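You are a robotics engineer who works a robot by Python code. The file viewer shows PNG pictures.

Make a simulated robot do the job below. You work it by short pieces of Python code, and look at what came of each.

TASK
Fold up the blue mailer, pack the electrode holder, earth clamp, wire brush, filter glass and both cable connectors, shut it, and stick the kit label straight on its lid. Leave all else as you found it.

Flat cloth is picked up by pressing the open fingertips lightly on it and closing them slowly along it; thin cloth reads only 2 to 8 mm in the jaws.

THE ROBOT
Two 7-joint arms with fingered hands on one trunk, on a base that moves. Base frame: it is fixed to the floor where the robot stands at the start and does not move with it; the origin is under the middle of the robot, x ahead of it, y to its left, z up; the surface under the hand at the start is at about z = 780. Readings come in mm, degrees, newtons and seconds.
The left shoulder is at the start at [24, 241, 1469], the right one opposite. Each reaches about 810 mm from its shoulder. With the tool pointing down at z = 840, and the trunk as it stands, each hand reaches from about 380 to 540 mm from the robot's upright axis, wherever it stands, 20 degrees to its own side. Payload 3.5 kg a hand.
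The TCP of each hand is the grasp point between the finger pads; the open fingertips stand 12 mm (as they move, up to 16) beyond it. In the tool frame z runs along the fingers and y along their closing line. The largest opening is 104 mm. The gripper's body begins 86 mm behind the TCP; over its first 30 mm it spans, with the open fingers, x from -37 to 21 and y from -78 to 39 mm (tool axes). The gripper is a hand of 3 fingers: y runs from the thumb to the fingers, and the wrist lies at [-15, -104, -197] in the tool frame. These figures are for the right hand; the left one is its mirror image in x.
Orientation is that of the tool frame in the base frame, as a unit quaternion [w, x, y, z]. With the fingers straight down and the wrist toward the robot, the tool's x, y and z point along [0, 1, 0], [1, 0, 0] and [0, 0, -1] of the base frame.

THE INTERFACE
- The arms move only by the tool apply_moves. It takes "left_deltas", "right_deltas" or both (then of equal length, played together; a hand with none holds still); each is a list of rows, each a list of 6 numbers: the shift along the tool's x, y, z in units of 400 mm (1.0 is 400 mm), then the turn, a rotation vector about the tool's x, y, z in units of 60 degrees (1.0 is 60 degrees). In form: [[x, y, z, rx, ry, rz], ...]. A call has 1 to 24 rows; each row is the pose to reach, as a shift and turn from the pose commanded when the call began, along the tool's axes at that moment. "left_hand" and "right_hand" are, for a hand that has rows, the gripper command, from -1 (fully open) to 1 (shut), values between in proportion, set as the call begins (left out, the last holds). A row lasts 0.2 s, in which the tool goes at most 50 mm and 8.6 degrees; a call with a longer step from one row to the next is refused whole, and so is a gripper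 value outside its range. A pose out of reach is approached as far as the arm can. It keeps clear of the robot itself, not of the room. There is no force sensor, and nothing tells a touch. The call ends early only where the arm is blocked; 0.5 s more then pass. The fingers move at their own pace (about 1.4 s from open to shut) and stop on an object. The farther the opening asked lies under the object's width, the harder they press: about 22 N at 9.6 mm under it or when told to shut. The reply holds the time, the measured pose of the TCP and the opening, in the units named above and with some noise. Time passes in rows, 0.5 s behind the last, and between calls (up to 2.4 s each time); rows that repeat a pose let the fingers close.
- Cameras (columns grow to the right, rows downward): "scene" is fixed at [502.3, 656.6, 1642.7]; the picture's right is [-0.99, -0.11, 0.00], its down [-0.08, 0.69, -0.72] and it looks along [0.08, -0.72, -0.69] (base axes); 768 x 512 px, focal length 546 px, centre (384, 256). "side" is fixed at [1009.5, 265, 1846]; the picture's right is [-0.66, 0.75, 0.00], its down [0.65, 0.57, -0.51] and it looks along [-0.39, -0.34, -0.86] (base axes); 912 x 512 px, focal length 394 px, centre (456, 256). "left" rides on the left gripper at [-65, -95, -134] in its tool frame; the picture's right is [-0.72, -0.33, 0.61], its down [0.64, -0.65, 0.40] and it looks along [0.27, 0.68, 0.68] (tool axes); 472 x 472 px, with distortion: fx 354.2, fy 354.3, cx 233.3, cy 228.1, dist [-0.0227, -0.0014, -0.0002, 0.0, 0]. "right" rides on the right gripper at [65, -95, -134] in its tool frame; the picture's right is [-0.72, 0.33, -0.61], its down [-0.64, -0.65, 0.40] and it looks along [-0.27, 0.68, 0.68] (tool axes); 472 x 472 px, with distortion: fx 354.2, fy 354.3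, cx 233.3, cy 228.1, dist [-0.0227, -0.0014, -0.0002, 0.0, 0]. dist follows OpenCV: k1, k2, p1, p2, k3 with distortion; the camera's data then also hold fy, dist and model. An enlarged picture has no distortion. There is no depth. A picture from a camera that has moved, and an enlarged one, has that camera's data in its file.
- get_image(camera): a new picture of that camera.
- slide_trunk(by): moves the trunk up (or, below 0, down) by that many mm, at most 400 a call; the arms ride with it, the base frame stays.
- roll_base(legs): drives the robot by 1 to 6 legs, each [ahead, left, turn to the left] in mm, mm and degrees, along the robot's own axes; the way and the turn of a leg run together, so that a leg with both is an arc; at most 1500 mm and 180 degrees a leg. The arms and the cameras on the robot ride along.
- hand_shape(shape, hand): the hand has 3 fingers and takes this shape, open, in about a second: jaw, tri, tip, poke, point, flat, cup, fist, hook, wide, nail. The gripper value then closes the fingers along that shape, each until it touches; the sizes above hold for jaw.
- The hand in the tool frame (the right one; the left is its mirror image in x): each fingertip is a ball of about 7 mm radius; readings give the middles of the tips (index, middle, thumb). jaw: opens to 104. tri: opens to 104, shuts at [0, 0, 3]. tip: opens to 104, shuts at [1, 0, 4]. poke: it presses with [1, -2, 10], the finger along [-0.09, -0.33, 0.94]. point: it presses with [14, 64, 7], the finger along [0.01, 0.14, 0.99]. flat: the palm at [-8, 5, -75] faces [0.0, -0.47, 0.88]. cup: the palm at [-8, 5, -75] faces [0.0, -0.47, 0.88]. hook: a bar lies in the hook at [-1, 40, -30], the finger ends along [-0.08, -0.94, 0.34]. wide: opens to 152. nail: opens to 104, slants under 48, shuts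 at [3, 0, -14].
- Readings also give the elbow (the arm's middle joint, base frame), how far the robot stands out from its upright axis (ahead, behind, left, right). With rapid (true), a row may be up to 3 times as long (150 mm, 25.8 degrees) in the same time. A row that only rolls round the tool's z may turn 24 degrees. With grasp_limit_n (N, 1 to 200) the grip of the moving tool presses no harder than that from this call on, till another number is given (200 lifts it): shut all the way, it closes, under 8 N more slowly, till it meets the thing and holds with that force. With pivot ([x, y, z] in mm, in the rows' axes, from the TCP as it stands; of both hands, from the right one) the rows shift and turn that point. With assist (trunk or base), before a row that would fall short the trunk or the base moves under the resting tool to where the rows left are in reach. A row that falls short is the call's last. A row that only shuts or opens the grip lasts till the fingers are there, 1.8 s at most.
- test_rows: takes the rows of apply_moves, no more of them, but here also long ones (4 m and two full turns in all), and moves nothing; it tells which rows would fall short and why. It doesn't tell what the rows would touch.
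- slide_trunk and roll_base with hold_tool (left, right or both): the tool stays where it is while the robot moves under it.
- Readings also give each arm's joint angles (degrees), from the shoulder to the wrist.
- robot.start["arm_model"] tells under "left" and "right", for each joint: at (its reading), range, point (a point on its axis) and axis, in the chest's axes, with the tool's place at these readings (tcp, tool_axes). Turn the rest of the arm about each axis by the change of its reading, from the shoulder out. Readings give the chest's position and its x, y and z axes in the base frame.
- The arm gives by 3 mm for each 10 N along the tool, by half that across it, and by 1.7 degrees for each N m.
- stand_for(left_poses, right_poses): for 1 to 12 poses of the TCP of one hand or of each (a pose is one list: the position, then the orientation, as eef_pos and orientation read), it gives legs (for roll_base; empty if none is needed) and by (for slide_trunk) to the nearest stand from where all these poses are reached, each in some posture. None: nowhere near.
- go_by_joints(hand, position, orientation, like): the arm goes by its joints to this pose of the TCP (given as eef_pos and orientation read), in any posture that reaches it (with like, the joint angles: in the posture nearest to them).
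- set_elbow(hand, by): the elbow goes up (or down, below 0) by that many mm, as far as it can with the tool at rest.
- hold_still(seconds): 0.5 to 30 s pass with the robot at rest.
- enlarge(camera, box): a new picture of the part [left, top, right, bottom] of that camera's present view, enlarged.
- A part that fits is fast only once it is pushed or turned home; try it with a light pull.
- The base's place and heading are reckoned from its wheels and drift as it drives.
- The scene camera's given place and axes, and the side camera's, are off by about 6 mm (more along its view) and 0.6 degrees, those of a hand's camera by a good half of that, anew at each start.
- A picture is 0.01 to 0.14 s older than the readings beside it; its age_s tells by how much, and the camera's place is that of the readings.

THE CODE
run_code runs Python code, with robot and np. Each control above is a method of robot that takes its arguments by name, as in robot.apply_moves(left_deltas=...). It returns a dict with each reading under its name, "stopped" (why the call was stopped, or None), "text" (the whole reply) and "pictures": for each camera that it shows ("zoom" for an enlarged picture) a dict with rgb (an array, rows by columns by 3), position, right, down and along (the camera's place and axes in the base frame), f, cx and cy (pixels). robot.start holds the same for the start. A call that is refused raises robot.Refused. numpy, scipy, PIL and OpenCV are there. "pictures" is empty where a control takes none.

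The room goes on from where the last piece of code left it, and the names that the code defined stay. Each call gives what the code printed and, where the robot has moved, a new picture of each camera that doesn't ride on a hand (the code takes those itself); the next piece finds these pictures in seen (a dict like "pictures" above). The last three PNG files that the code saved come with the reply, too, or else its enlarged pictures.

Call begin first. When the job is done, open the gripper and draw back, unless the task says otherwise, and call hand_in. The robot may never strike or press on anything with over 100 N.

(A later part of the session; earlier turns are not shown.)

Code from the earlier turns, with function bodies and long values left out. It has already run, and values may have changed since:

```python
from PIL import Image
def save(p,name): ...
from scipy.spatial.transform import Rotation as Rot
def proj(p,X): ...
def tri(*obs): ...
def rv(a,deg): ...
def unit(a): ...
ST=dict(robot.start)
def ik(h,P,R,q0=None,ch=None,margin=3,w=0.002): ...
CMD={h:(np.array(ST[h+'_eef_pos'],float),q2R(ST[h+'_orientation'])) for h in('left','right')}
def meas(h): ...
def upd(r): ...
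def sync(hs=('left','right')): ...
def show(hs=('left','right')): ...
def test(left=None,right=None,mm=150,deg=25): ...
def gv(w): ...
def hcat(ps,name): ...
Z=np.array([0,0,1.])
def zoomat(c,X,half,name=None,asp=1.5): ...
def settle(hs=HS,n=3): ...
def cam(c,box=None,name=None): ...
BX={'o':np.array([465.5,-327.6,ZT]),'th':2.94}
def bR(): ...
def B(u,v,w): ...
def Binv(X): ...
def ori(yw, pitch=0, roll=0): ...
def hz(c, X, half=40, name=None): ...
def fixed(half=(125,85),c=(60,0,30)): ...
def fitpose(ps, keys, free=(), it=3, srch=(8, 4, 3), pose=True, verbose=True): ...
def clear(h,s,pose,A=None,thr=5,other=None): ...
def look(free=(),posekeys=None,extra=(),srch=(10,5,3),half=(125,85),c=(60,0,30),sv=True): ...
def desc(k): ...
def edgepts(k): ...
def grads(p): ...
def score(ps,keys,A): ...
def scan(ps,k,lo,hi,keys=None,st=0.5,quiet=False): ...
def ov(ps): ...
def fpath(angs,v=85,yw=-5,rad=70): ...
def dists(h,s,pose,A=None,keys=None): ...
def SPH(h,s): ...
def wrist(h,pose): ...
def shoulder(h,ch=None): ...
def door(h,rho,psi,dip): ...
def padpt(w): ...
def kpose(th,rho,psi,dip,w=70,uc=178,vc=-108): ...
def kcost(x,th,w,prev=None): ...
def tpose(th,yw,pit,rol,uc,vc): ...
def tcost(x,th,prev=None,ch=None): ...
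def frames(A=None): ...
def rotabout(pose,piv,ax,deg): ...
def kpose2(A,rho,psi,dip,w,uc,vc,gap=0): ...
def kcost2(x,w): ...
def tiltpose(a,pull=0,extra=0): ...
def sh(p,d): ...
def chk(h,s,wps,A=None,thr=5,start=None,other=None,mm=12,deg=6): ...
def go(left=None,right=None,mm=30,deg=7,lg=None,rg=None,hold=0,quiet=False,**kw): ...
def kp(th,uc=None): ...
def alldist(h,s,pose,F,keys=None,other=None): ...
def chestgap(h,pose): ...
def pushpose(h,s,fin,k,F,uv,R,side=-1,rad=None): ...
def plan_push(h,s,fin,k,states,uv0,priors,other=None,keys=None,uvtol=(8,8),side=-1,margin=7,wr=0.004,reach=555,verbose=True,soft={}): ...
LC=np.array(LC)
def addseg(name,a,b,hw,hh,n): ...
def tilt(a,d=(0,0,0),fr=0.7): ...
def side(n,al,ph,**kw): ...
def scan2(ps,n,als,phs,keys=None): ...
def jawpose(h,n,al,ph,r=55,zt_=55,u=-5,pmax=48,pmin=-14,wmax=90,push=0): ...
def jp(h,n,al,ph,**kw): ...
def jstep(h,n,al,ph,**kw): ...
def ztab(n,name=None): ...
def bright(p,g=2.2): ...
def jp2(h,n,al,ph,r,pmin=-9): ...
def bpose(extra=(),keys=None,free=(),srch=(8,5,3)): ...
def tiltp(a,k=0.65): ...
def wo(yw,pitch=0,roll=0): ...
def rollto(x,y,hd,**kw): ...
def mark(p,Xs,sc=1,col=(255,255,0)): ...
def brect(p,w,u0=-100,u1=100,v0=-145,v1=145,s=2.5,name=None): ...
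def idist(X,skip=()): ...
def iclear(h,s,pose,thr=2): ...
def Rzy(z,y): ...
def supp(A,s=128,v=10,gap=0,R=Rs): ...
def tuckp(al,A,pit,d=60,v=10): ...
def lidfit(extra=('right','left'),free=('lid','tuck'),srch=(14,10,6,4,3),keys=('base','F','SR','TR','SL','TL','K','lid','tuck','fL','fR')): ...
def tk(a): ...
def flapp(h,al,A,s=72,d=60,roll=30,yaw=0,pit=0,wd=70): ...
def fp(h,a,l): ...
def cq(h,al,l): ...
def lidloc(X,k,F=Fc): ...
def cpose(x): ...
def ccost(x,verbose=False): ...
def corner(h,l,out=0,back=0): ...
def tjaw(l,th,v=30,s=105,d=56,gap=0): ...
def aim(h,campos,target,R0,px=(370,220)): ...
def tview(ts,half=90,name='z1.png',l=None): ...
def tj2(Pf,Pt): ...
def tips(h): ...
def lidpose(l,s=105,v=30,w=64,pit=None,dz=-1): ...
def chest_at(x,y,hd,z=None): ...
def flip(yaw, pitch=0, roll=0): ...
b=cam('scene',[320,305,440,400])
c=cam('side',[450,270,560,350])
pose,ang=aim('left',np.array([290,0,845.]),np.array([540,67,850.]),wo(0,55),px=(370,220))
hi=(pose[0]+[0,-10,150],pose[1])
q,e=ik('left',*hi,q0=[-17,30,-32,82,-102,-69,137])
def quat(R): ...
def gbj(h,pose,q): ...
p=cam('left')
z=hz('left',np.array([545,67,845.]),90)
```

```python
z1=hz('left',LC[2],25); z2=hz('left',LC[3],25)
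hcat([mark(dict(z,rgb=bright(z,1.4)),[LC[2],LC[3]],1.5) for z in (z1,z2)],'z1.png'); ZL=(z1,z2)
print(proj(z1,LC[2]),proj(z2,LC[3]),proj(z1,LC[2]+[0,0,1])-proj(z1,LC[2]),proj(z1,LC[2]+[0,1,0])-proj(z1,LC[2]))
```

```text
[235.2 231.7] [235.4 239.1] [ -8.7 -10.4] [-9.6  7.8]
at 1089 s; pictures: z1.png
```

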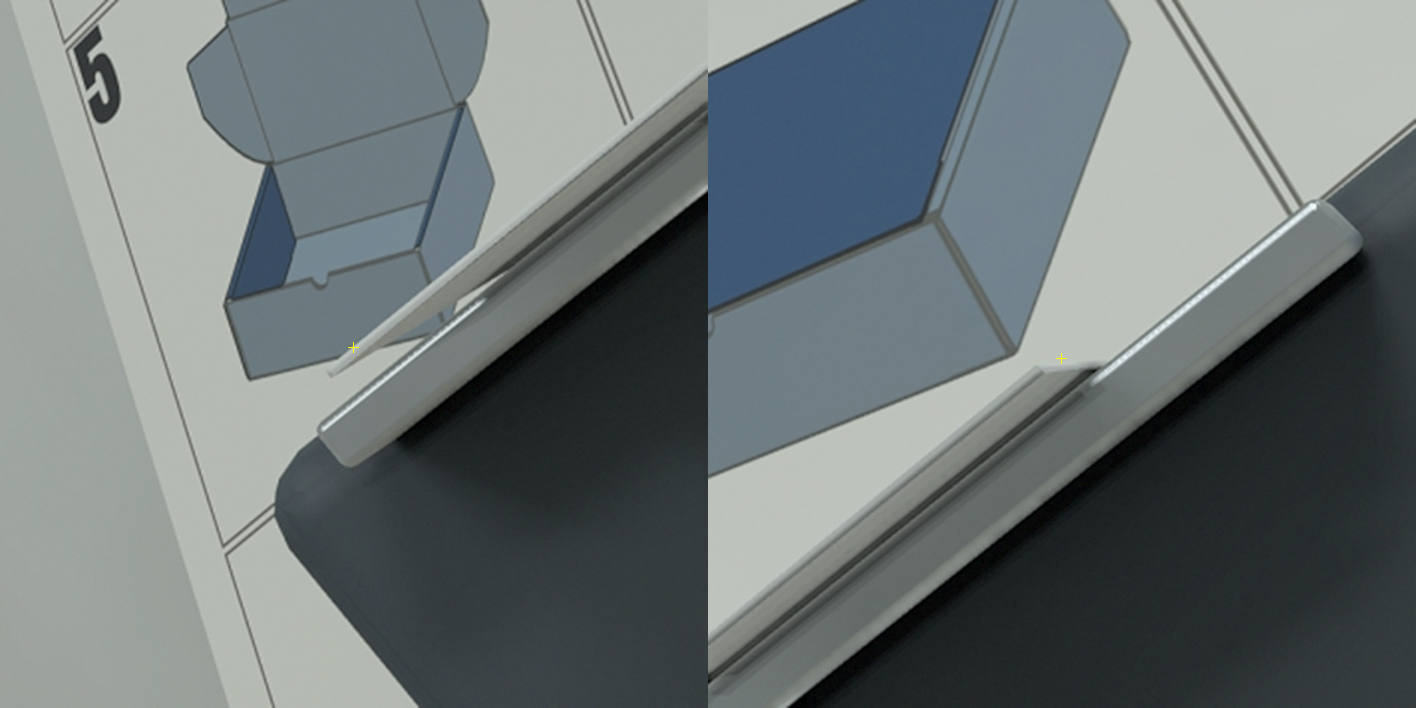

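```python
go(left=[(CMD['left'][0]+[0,-20,130],CMD['left'][1])],mm=30,lg=gv(30))
lm=(LC[2]+LC[3])/2; ldir=unit(((LC[0]+LC[1])/2-lm)*[1,1,0]); lyaw=np.degrees(np.arctan2(ldir[1],ldir[0])); print(lm,lyaw)
Rf=flip(lyaw)
pre=(lm-ldir*60+[0,0,120],Rf)
q,e=ik('left',*pre,q0=[-4,33,-26,94,-24,-39,-111]); print(q.round(),e,np.linalg.norm(wrist('left',pre)-shoulder('left')))
pre2=(lm-ldir*40+[0,1,0],Rf)
q2,e=ik('left',*pre2,q0=q); print(q2.round(),e,clear('left',30,pre2,thr=40))
```

```text
left p [426.6  87.9 986. ] err [-2.4  0.6  0.6] rot err 0.5 w 29.0 q [-29.  38. -23. 118. -89. -65. 111.]
[525.8  66.4 856.8] 2.640210857109857
[ -18.   45.  -21.  129.  -18.  -60. -113.] 0.0005066725059826621 301.33637243545405
[ -13.   33.  -25.  101.  -31.  -41. -106.] 0.00010682889891782206 {'i1-table': 37.3, 'i2-table': 37.8, 'm1-table': 23.1, 'm2-table': 23.6, 'm3-table': 35.8, 'i3-label': 30.6, 'm3-label': 29.8, 't3-label': 31.2}
at 1090 s; pictures: scene, side
```

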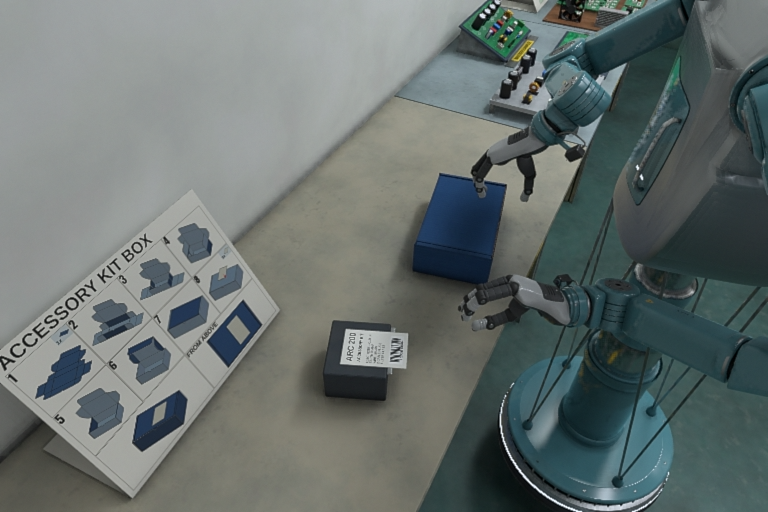

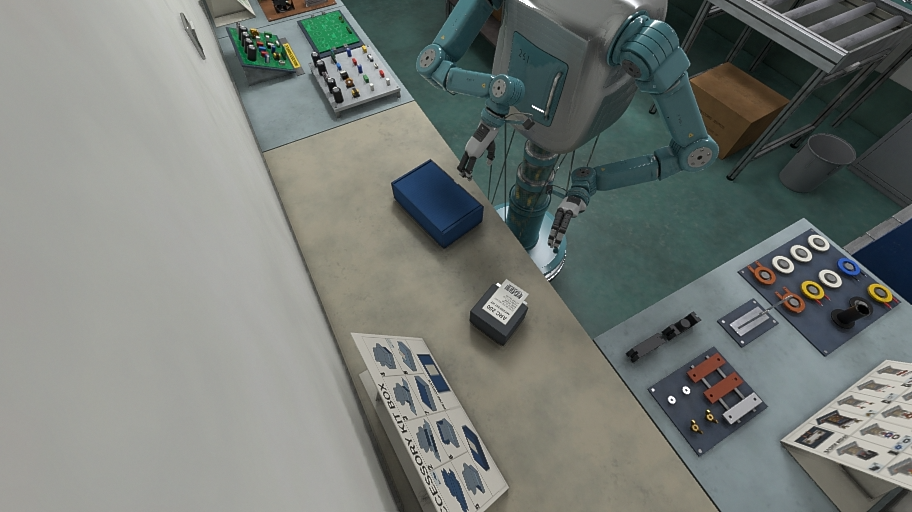

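```python
gbj('left',pre,q)
settle(('left',))
test(left=[pre2]); go(left=[pre2],mm=20,hold=2)
print(ST['left_fingertips'])
p=cam('left'); save(mark(p,LC,2),'z1.png')
```

```text
None
left p [465.7  63.9 978. ] err [-0.2  0.3  1.2] rot err 0.1 w 28.6 q [ -17.   47.  -22.  130.  -18.  -61. -111.]
every row is in reach
left fingertips at the last pose, as now bent (base frame): [[490.0, 71.0, 834.0], [491.0, 54.0, 834.0], [489.0, 65.0, 879.0]]
left p [486.9  66.  855.2] err [ 1.   0.4 -1.6] rot err 0.2 w 28.6 q [ -12.   34.  -27.  100.  -32.  -41. -104.]
[[-6.2, 21.9, 3.9], [11.0, 22.6, 4.1], [0.0, -23.2, 2.8]]
Traceback (most recent call last):
  File "code194", line 5, in <module>
    p=cam('left'); save(mark(p,LC,2),'z1.png')
                   ~~~~^^^^^^^^^^^^^^^^^^^^^^^
  File "code1", line 6, in save
    Image.fromarray(np.asarray(p['rgb']).astype(np.uint8)).save(name)
                               ~^^^^^^^
TypeError: 'Image' object is not subscriptable
at 1098 s; pictures: scene, side
```

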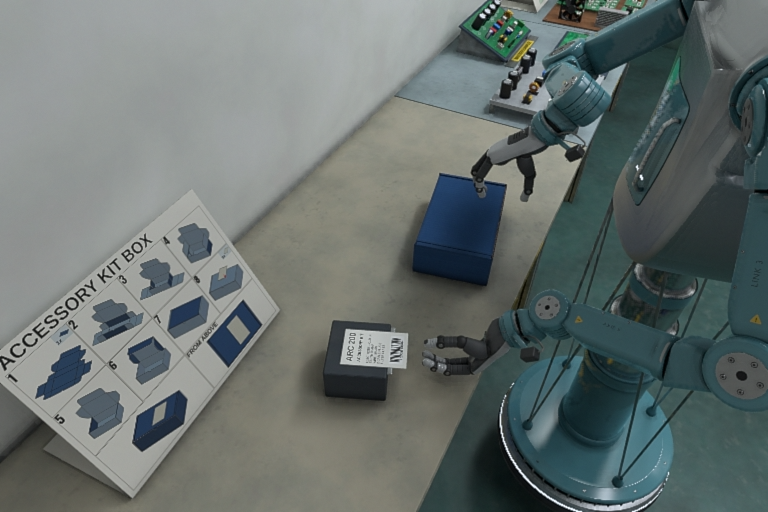

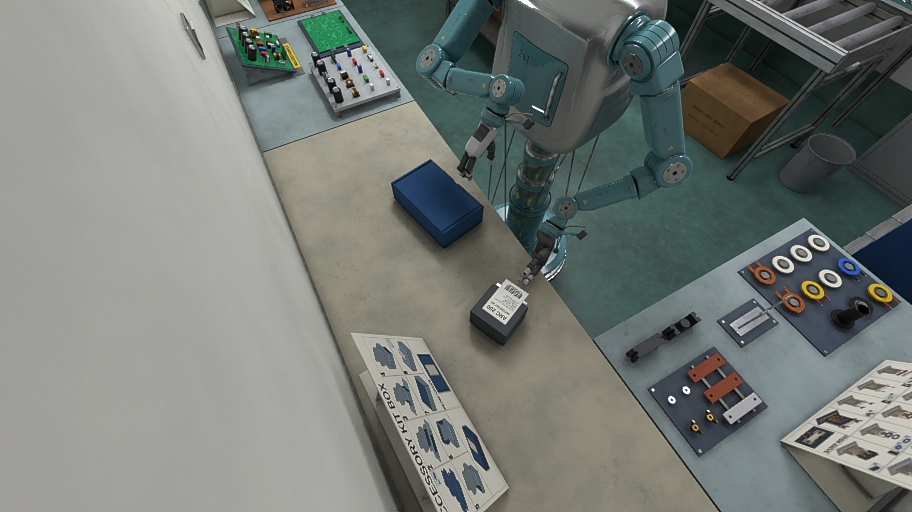

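```python
p0=cam('left')
gp=(lm+ldir*8+[0,1.5,0.5],Rf)
test(left=[gp]); go(left=[gp],mm=8,hold=3)
p=cam('left'); hcat([mark(p0,LC,1.5),mark(p,LC,1.5)],'z1.png')
b=cam('scene',[360,305,480,400]); c=cam('side',[470,250,580,330]); hcat([b,c],'z2.png')
```

```text
every row is in reach
left fingertips at the last pose, as now bent (base frame): [[538.0, 74.0, 834.0], [539.0, 57.0, 834.0], [537.0, 68.0, 879.0]]
left p [535.3  68.1 856.6] err [ 1.5 -0.2 -0.7] rot err 0.2 w 28.6 q [  -3.   35.  -29.   94.  -25.  -40. -107.]
at 1100 s; pictures: scene, side, z1.png, z2.png
```

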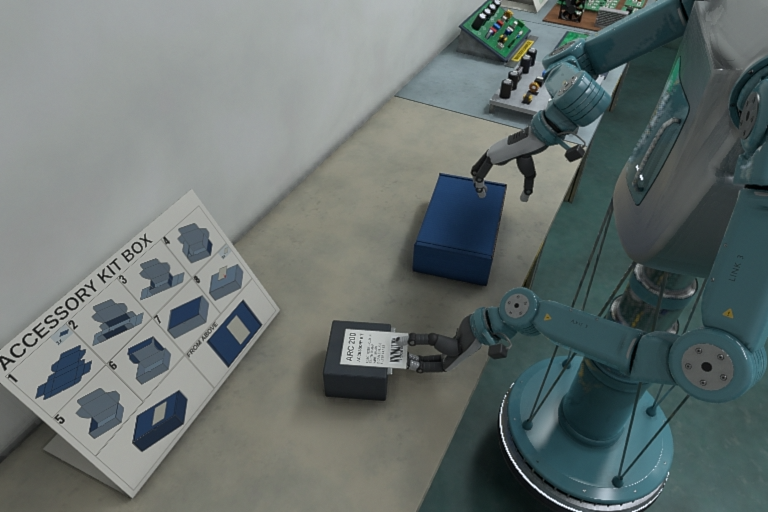

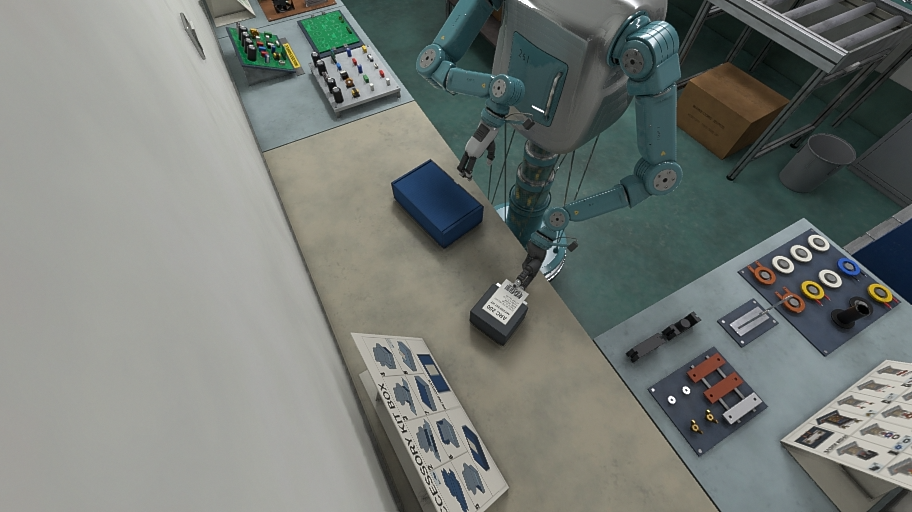

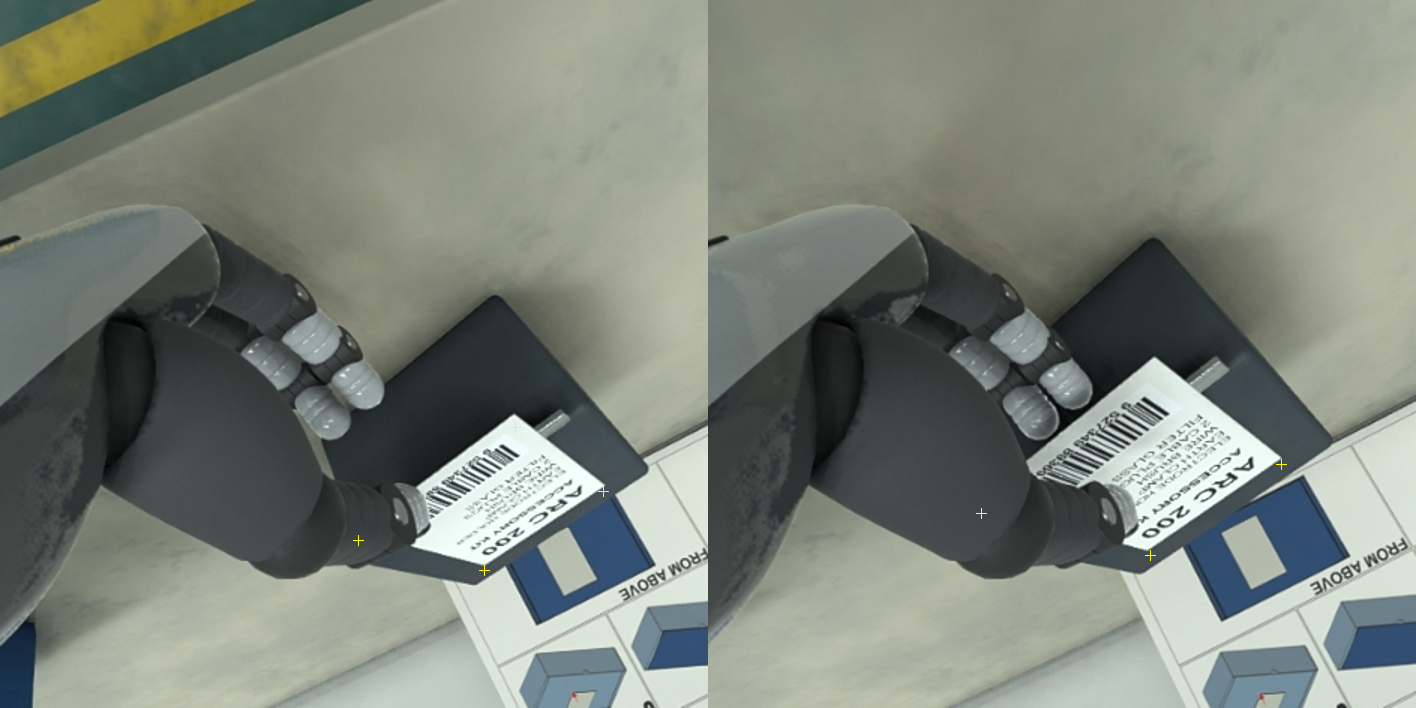

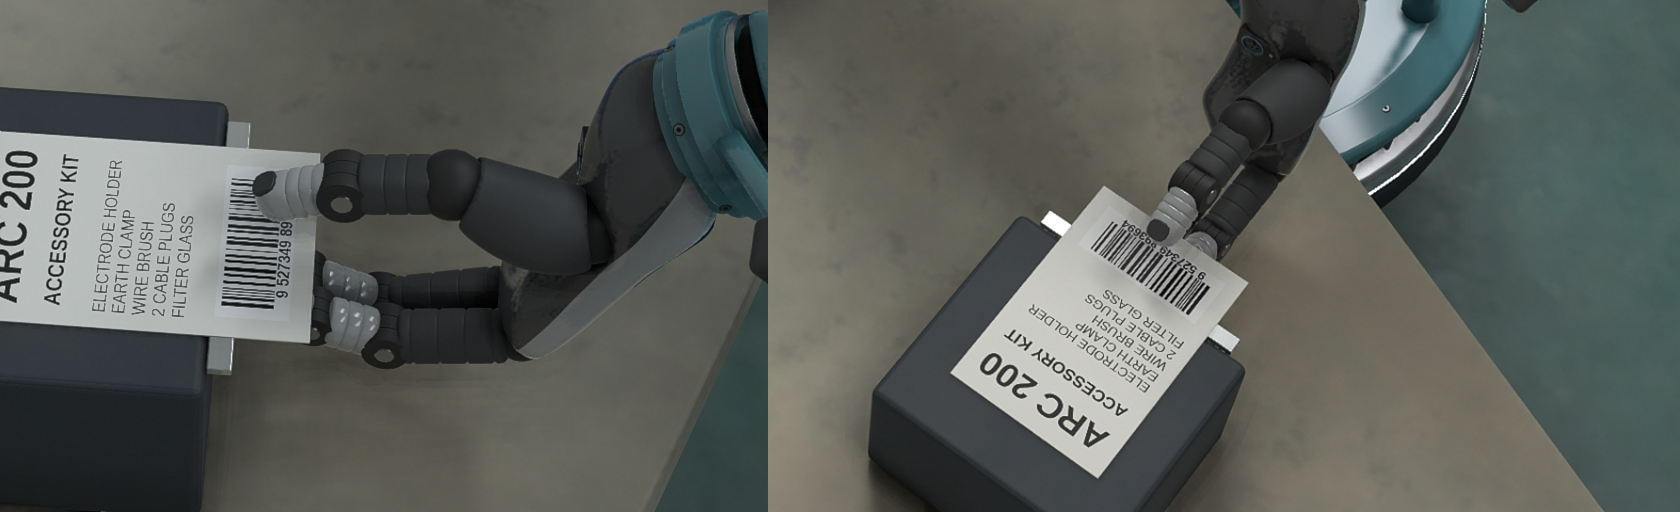

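```python
go(left=[(gp[0]+[-0.5,0.5,-0.5],gp[1])],lg=gv(8),hold=4,grasp_limit_n=12)
go(lg=1,hold=6)
print(ST['left_fingertips'])
def lview(X=None,hs=45,hd=36):
    X=meas('left')[0]+meas('left')[1][:,2]*35 if X is None else X
    b=zoomat('scene',X,hs); c=zoomat('side',X,hd,asp=912/512); p=cam('left')
    hcat([b,c],'z2.png'); hcat([np.array(Image.fromarray(p['rgb']).resize((708,708),Image.BICUBIC))],'z1.png'); return b,c,p
v=lview()
```

```text
left p [533.3  68.7 854.5] err [-0.  -0.1 -2.3] rot err 0.3 w 7.1 q [  -3.   35.  -29.   94.  -26.  -40. -107.]
left p [533.3  68.6 854.5] err [-0.  -0.2 -2.3] rot err 0.2 w 0.1 q [  -3.   35.  -29.   94.  -26.  -40. -107.]
[[-7.1, 4.0, 4.5], [10.7, 4.9, 4.0], [0.3, -6.4, 3.4]]
at 1104 s; pictures: scene, side, z2.png, z1.png
```

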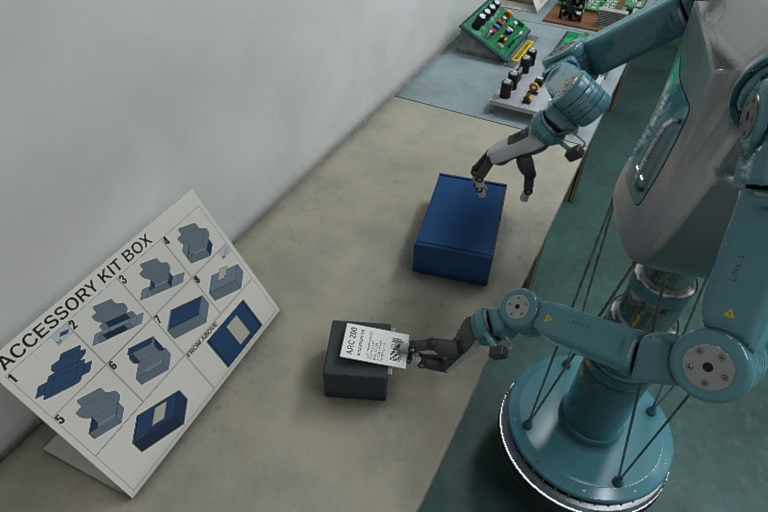

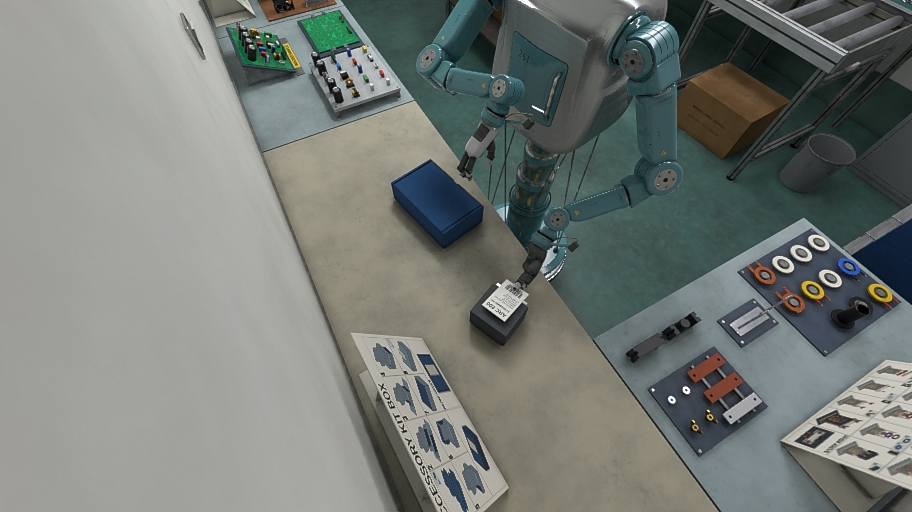

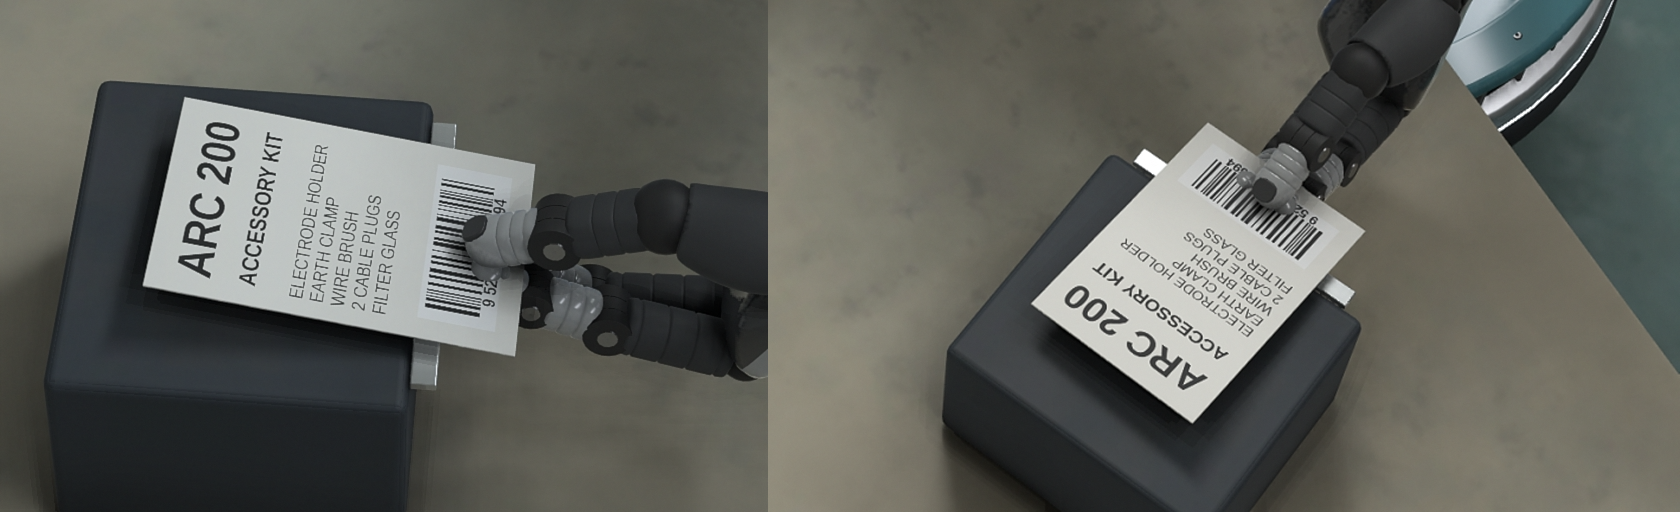

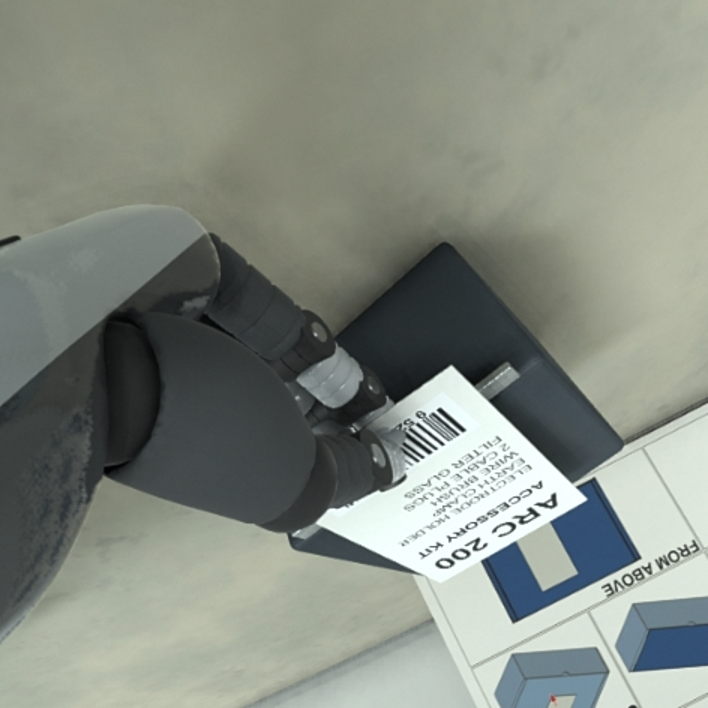

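```python
P=CMD['left'][0]
go(left=[(P+[-6,0,8],Rf),(P+[-25,0,40],Rf)],mm=5,hold=2)
print(ST['left_fingertips'])
v=lview()
```

```text
left p [508.7  70.9 896.8] err [ 0.4  2.1 -0. ] rot err 0.1 w 0.1 q [  -9.   40.  -27.  107.  -22.  -47. -109.]
[[-7.1, 4.0, 4.5], [11.2, 4.9, 4.0], [0.0, -6.3, 3.0]]
at 1106 s; pictures: scene, side, z2.png, z1.png
```

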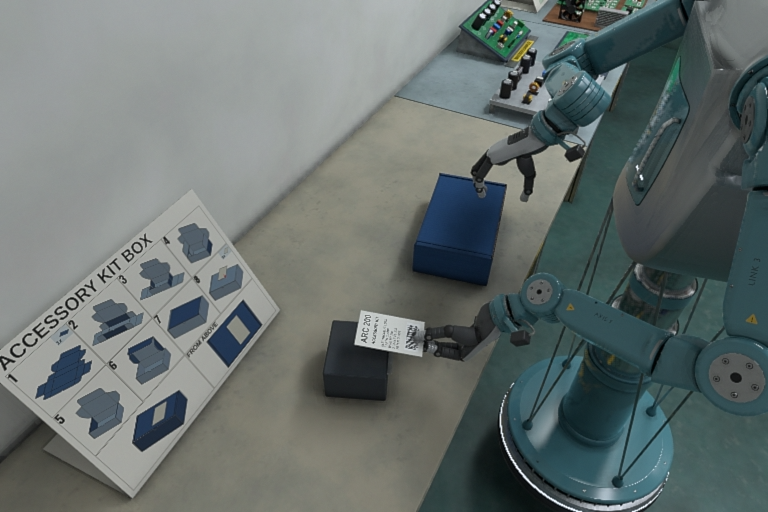

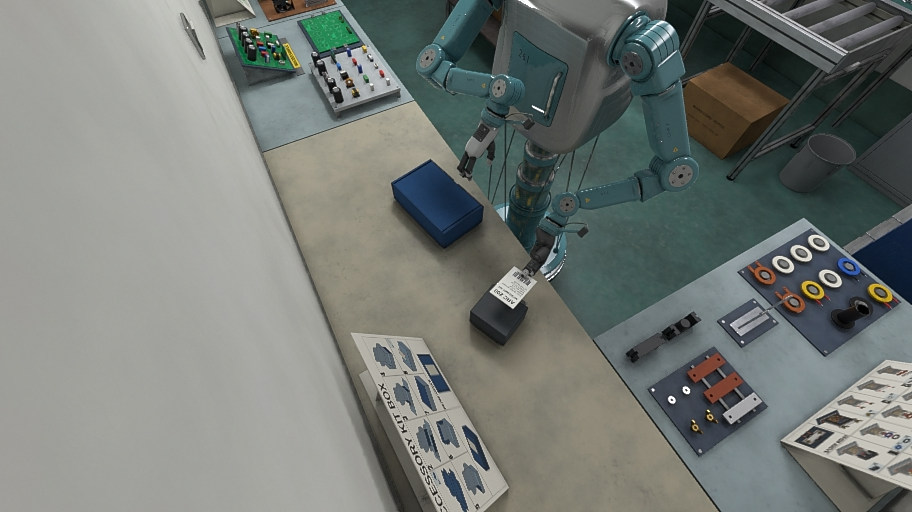

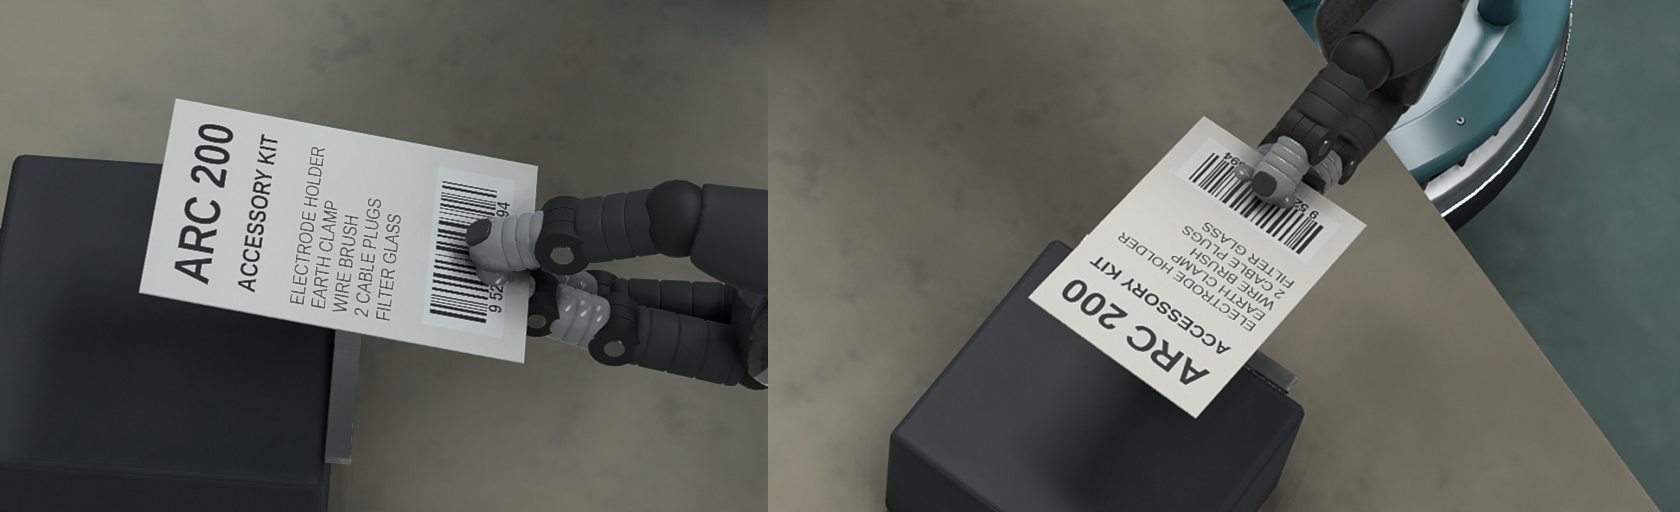

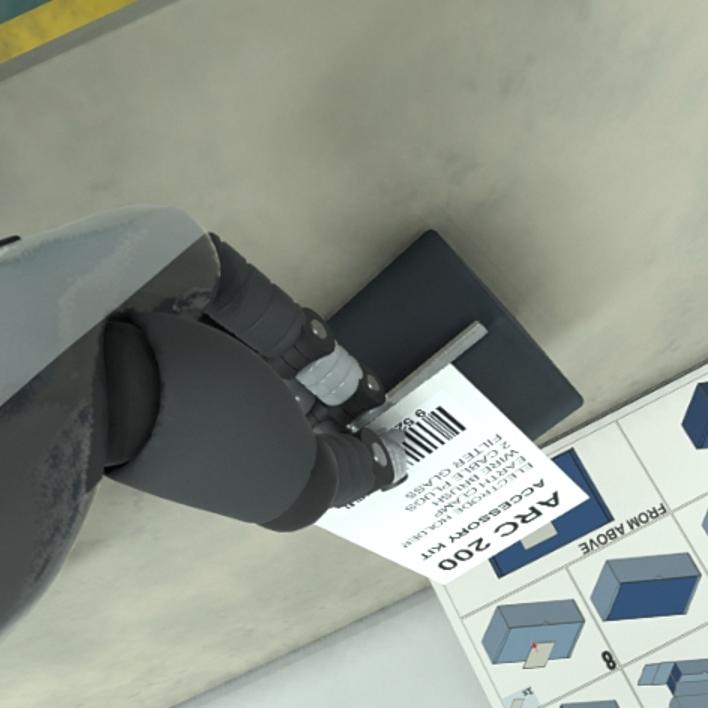

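```python
b,c,p=v
T=meas('left')
obs=[((176,99),(1029-768,297)),((139,292),(1196-768,418)),((524,363),(1366-768,226)),((538,166),(1203-768,116))]
Xc=[]
for pa,pb in obs:
    X,e=tri((b,pa),(c,pb)); Xc.append(X); print(X,e,T[1].T@(X-T[0]))
Xc=np.array(Xc)
LL=np.array([[57,-38,0],[57,38,0],[-57,38,0],[-57,-38,0.]])
def kabsch(A,Bm):
    ca,cb=A.mean(0),Bm.mean(0); U,S_,Vt=np.linalg.svd((Bm-cb).T@(A-ca)); D=np.diag([1,1,np.linalg.det(U@Vt)]); R=U@D@Vt; return cb-R@ca,R
Lp,LR=kabsch(LL,Xc); print(Lp,Rot.from_matrix(LR).as_euler('ZYX',degrees=True),np.round(Lp+LL@LR.T-Xc,1))
Lt=(T[1].T@(Lp-T[0]),T[1].T@LR); print(Lt)
mark(p,Xc,2).save('z1.png')
```

```text
[612.5  31.4 911.3] [0.0, 0.0] [ 44.5 -14.5 101.8]
[611.8 107.1 913.9] [0.0, 0.0] [-31.2 -17.1 104.7]
[499.3 105.8 897.2] [0.2, 0.2] [-35.3  -0.4  -7.7]
[500.1  29.8 894.7] [0.1, 0.1] [ 40.6   2.1 -10.6]
[555.9  68.5 904.3] [ 0.6 -8.4  1.9] [[ 0.4 -0.2  0.1]
 [-0.1 -0.  -0. ]
 [-0.3  0.1 -0. ]
 [ 0.   0.1 -0. ]]
(array([ 4.6, -7.5, 47.1]), array([[ 0. , -1. ,  0. ],
       [-0.1, -0. , -1. ],
       [ 1. ,  0. , -0.1]]))
at 1106 s; pictures: z1.png
```

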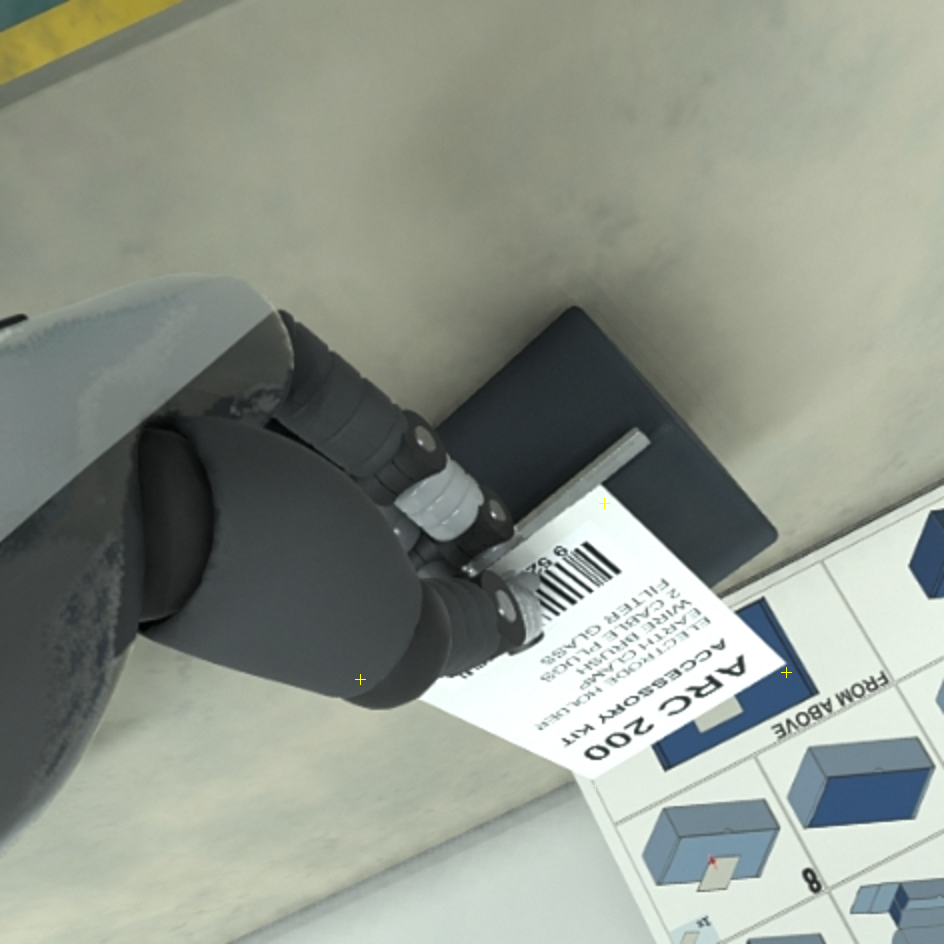

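```python
P=CMD['left'][0]
go(left=[(P+[-20,-20,60],Rf)],mm=12,hold=1)
ps=fixed(half=(66,50),c=(0,0,70))
fitpose(list(ps),['base','F','SR','TR','SL','TL','K'],free=[],srch=(6,4,3))
hcat([bright(p,1.6) for p in ps],'z1.png')
hcat([brect(p,84,s=3) for p in ps],'z2.png'); PSB=ps
```

```text
left p [488.8  49.9 956.8] err [ 0.5  1.1 -0. ] rot err 0.3 w 0.1 q [ -11.   43.  -26.  122.  -19.  -59. -112.]
n 345 med 0.79 o [ 434.2 -324.8  779.5] th -8.29 {}
at 1108 s; pictures: scene, side, z1.png, z2.png
```

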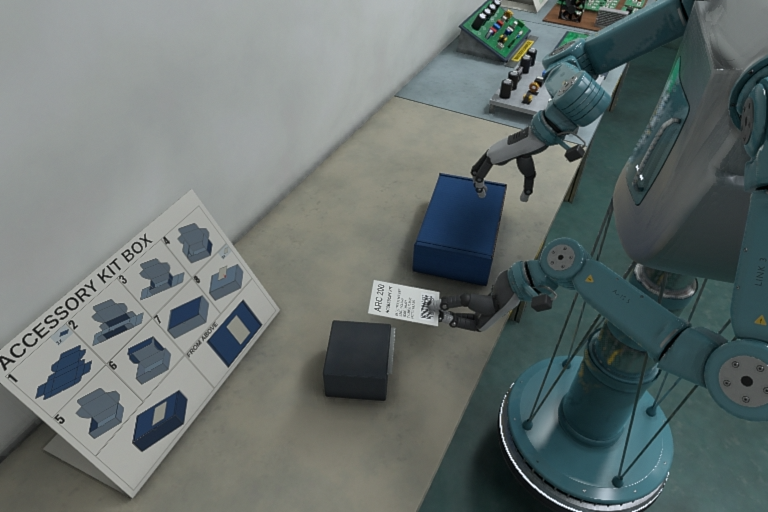

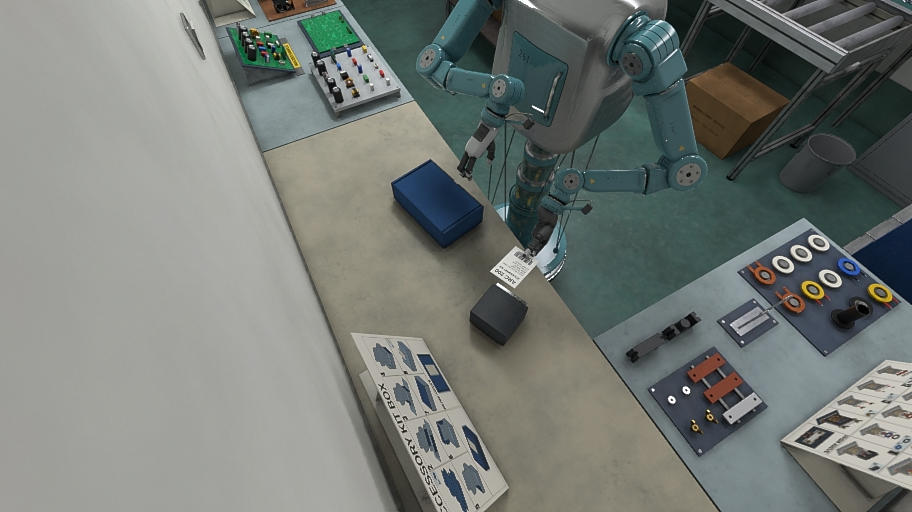

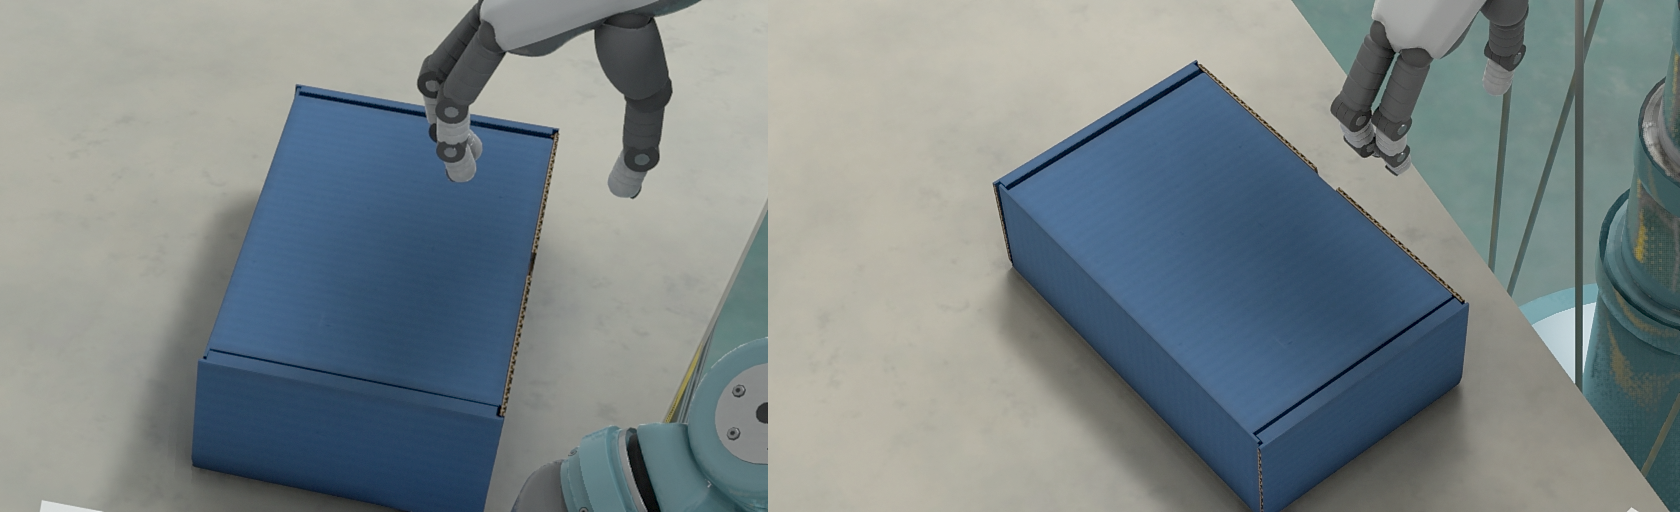

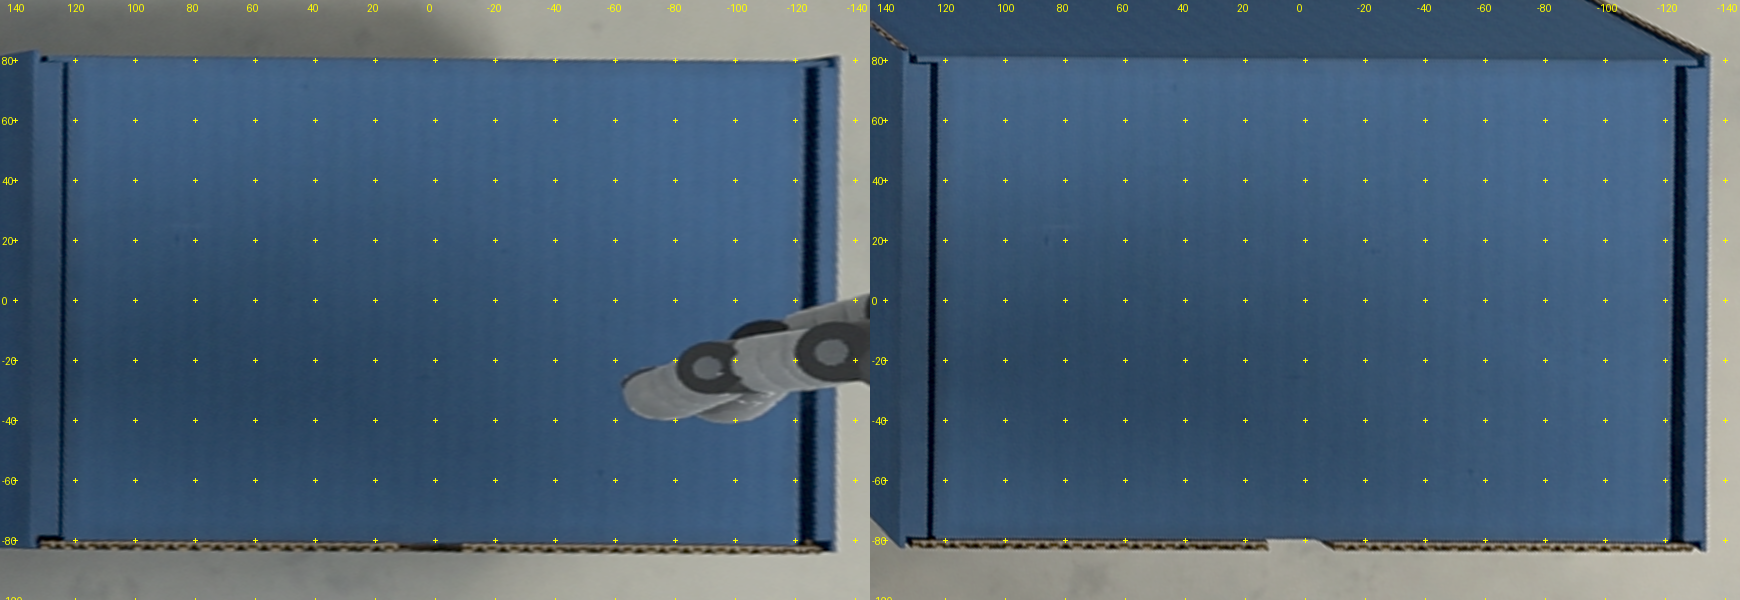

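```python
BX['th']=-8.65; BX['o']=BX['o']+np.array([0,0.5,0])
VC=-18.0; WL=84.0
def labpose(th_l,dw=0,du=0,dv=0,dyaw=0,droll=0):
    # world pose of label whose far edge is at (57+du, VC+dv, WL+dw), nose down by th_l
    R=bR()@rv(Z,dyaw)@rv([0,1,0],th_l)@rv([1,0,0],droll)
    return B(57+du,VC+dv,WL+dw)-R@np.array([57,0,0]),R
def hand_for(L):
    R=L[1]@Lt[1].T; return L[0]-R@Lt[0],R
st=(-30,-350,5)
ch=chest_at(*st)
for th in [14,16,18]:
    hp=hand_for(labpose(th)); q,e=ik('left',*hp,ch=ch); print(th,Binv(hp[0]).round(1),q.round(),round(e,1),clear('left',0,hp,thr=15))
for yw in [90,75]:
    rp=(B(47,VC,WL+14),ori(yw,0)); q,e=ik('right',*rp,ch=ch); print(yw,q.round(),round(e,1),clear('right',45,rp,thr=40,other=('left',0,hand_for(labpose(16)))))
```

```text
14 [-44.8 -15.2 108.8] [  13.   -0.  -52.   95.  -12.  -78. -137.] 0.0 {'m1-F': -0.9, 'm2-F': -0.4, 'i1-lid': 14.6, 'i2-lid': 13.4, 'i3-lid': 12.9, 'm1-lid': -0.4, 'm2-lid': -1.9, 'm3-lid': 3.0, 'm1-tuck': -0.5, 'm2-tuck': -1.0}
16 [-43.9 -15.2 112.3] [  14.   -1.  -52.   95.  -10.  -81. -138.] 0.0 {'m1-F': 3.9, 'm2-F': 4.4, 'm1-lid': 2.9, 'm2-lid': 2.4, 'm3-lid': 6.8, 'm1-tuck': 3.4, 'm2-tuck': 3.6}
18 [-42.8 -15.2 115.8] [  15.   -1.  -51.   95.   -8.  -83. -139.] 0.0 {'m1-F': 8.8, 'm2-F': 9.3, 'm1-lid': 7.0, 'm2-lid': 7.0, 'm3-lid': 10.6, 'm1-tuck': 7.8, 'm2-tuck': 8.2}
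90 [ 62.  19. -86.  60.  96. -42. -49.] 0.0 {'i3-K': 35.3, 'm2-K': 23.8, 'm3-K': 19.2, 't2-K': 37.3, 't3-K': 28.6, 'i1-lid': 39.0, 'i2-lid': 15.6, 'i3-lid': 2.7, 'm1-lid': 36.6, 'm2-lid': 11.3, 'm3-lid': 2.2, 't2-lid': 20.1, 't3-lid': 1.6}
75 [ 54.  21. -75.  70.  69. -42. -21.] 0.0 {'i2-K': 32.5, 'i3-K': 27.9, 'm1-K': 39.2, 'm2-K': 16.6, 'm3-K': 12.9, 't3-K': 36.1, 'i1-lid': 39.0, 'i2-lid': 15.6, 'i3-lid': 2.7, 'm1-lid': 36.6, 'm2-lid': 11.3, 'm3-lid': 2.3, 't2-lid': 20.1, 't3-lid': 1.6}
at 1108 s; pictures: none, as the robot has not moved
```

```python
rollto(*st); show(); print(ST['left_fingertips'])
r=upd(robot.hand_shape(shape='tip',hand='right')); print(r['stopped'],ST['right_fingertips'])
settle()
hp=hand_for(labpose(20,dw=30))
mid=(B(-60,130,175),flip(5,10))
print(Binv(CMD['left'][0]),Binv(CMD['right'][0]))
rp0=(B(30,-170,210),ori(60,0))
test(left=[mid,hp]); test(right=[rp0])
chk('left',0,[mid,hp],thr=30,other=('right',104,rp0))
```

```text
None [-27.1, -351.0, 4.9] [-10.6, -350.9, 1329.2] edge dist 249
left p [358.3  13.5 955.9] err [0. 0. 0.] rot err 0.0 w 0.1 q [ -11.   43.  -26.  122.  -19.  -59. -112.]
right p [ 318.3 -263.1 1010.4] err [0. 0. 0.] rot err 0.0 w 63.7 q [  55.    4.  -81.  111.   20. -109.   86.]
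[[-7.1, 4.0, 4.5], [11.2, 4.9, 4.0], [0.0, -6.3, 3.0]]
None [[-0.2, 57.9, 1.7], [-8.2, -3.3, -44.2], [0.4, -58.8, 1.9]]
[-125.9  323.   176.3] [-123.9   43.5  230.8]
left hand would fall short: row 3 (row 3: the arm would meet the other arm; short by 135.0 mm and 19.0 degrees; the last pose is in reach with the trunk moved by 150.0 mm; with assist the robot looks for a place from which the rows are in reach)
left fingertips at the last pose, as now bent (base frame): [[393.0, -326.0, 923.0], [391.0, -344.0, 923.0], [396.0, -332.0, 933.0]]
every row is in reach
right fingertips at the last pose, as now bent (base frame): [[475.0, -450.0, 989.0], [443.0, -504.0, 1038.0], [401.0, -542.0, 989.0]]
n 30 reach 416 {}
at 1114 s; pictures: scene, side
```

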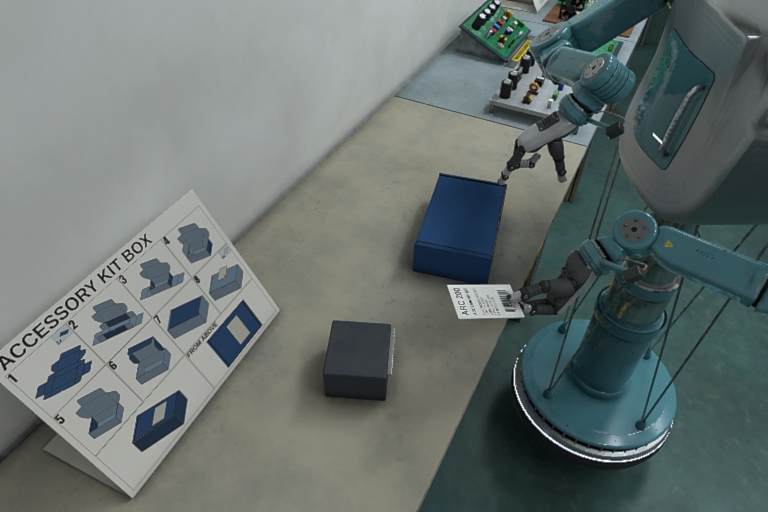

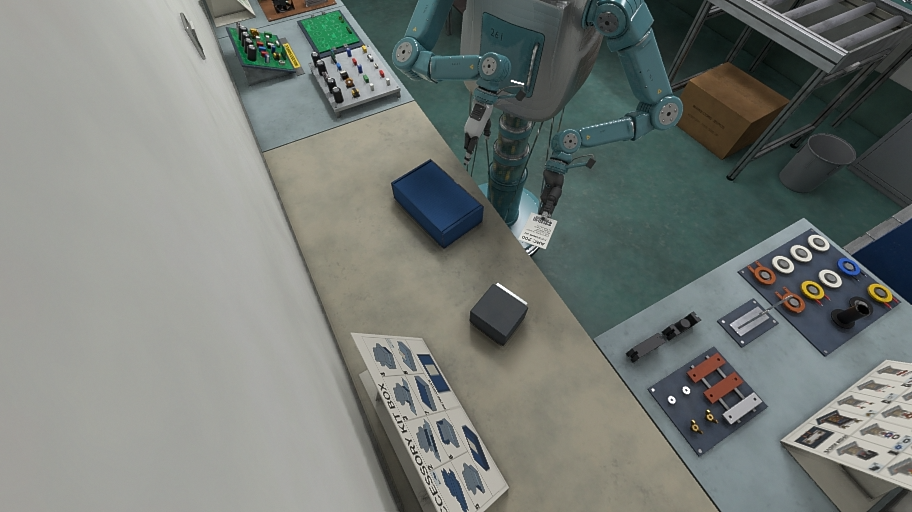

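```python
rp0=(B(30,-170,190),ori(70,0))
test(right=[(B(-60,-90,220),ori(35,0)),rp0])
go(right=[(B(-60,-90,220),ori(35,0)),rp0],mm=30,rg=gv(40))
r=test(left=[mid,hp])
if 'every row' in r['text']:
    go(left=[mid,hp],mm=18,deg=4,hold=2)
    print(ST['right_fingertips'],ST['left_fingertips'])
    X=B(5,VC,110)
    b=zoomat('scene',X,43); c=zoomat('side',X,43,asp=912/512); hcat([b,c],'z2.png'); hcat([cam('left'),cam('right')],'z1.png')
```

```text
every row is in reach
right fingertips at the last pose, as now bent (base frame): [[467.0, -445.0, 969.0], [445.0, -503.0, 1018.0], [410.0, -548.0, 969.0]]
right p [ 437.1 -497.1  970.6] err [-1.2 -0.2  1.1] rot err 0.4 w 40.0 q [ 66.  55. -85. 104.  75. -40.  -8.]
every row is in reach
left fingertips at the last pose, as now bent (base frame): [[393.0, -326.0, 923.0], [391.0, -344.0, 923.0], [396.0, -332.0, 933.0]]
left p [ 388.  -332.3  929.8] err [-2.7  0.7  1. ] rot err 0.3 w 0.1 q [  21.    1.  -55.  101.   -2.  -92. -136.]
[[-0.2, 26.6, 4.2], [-9.1, -4.2, -46.5], [0.4, -27.8, 3.4]] [[-6.9, 3.6, 3.8], [11.2, 4.9, 4.0], [0.0, -6.3, 3.0]]
at 1124 s; pictures: scene, side, z2.png, z1.png
```

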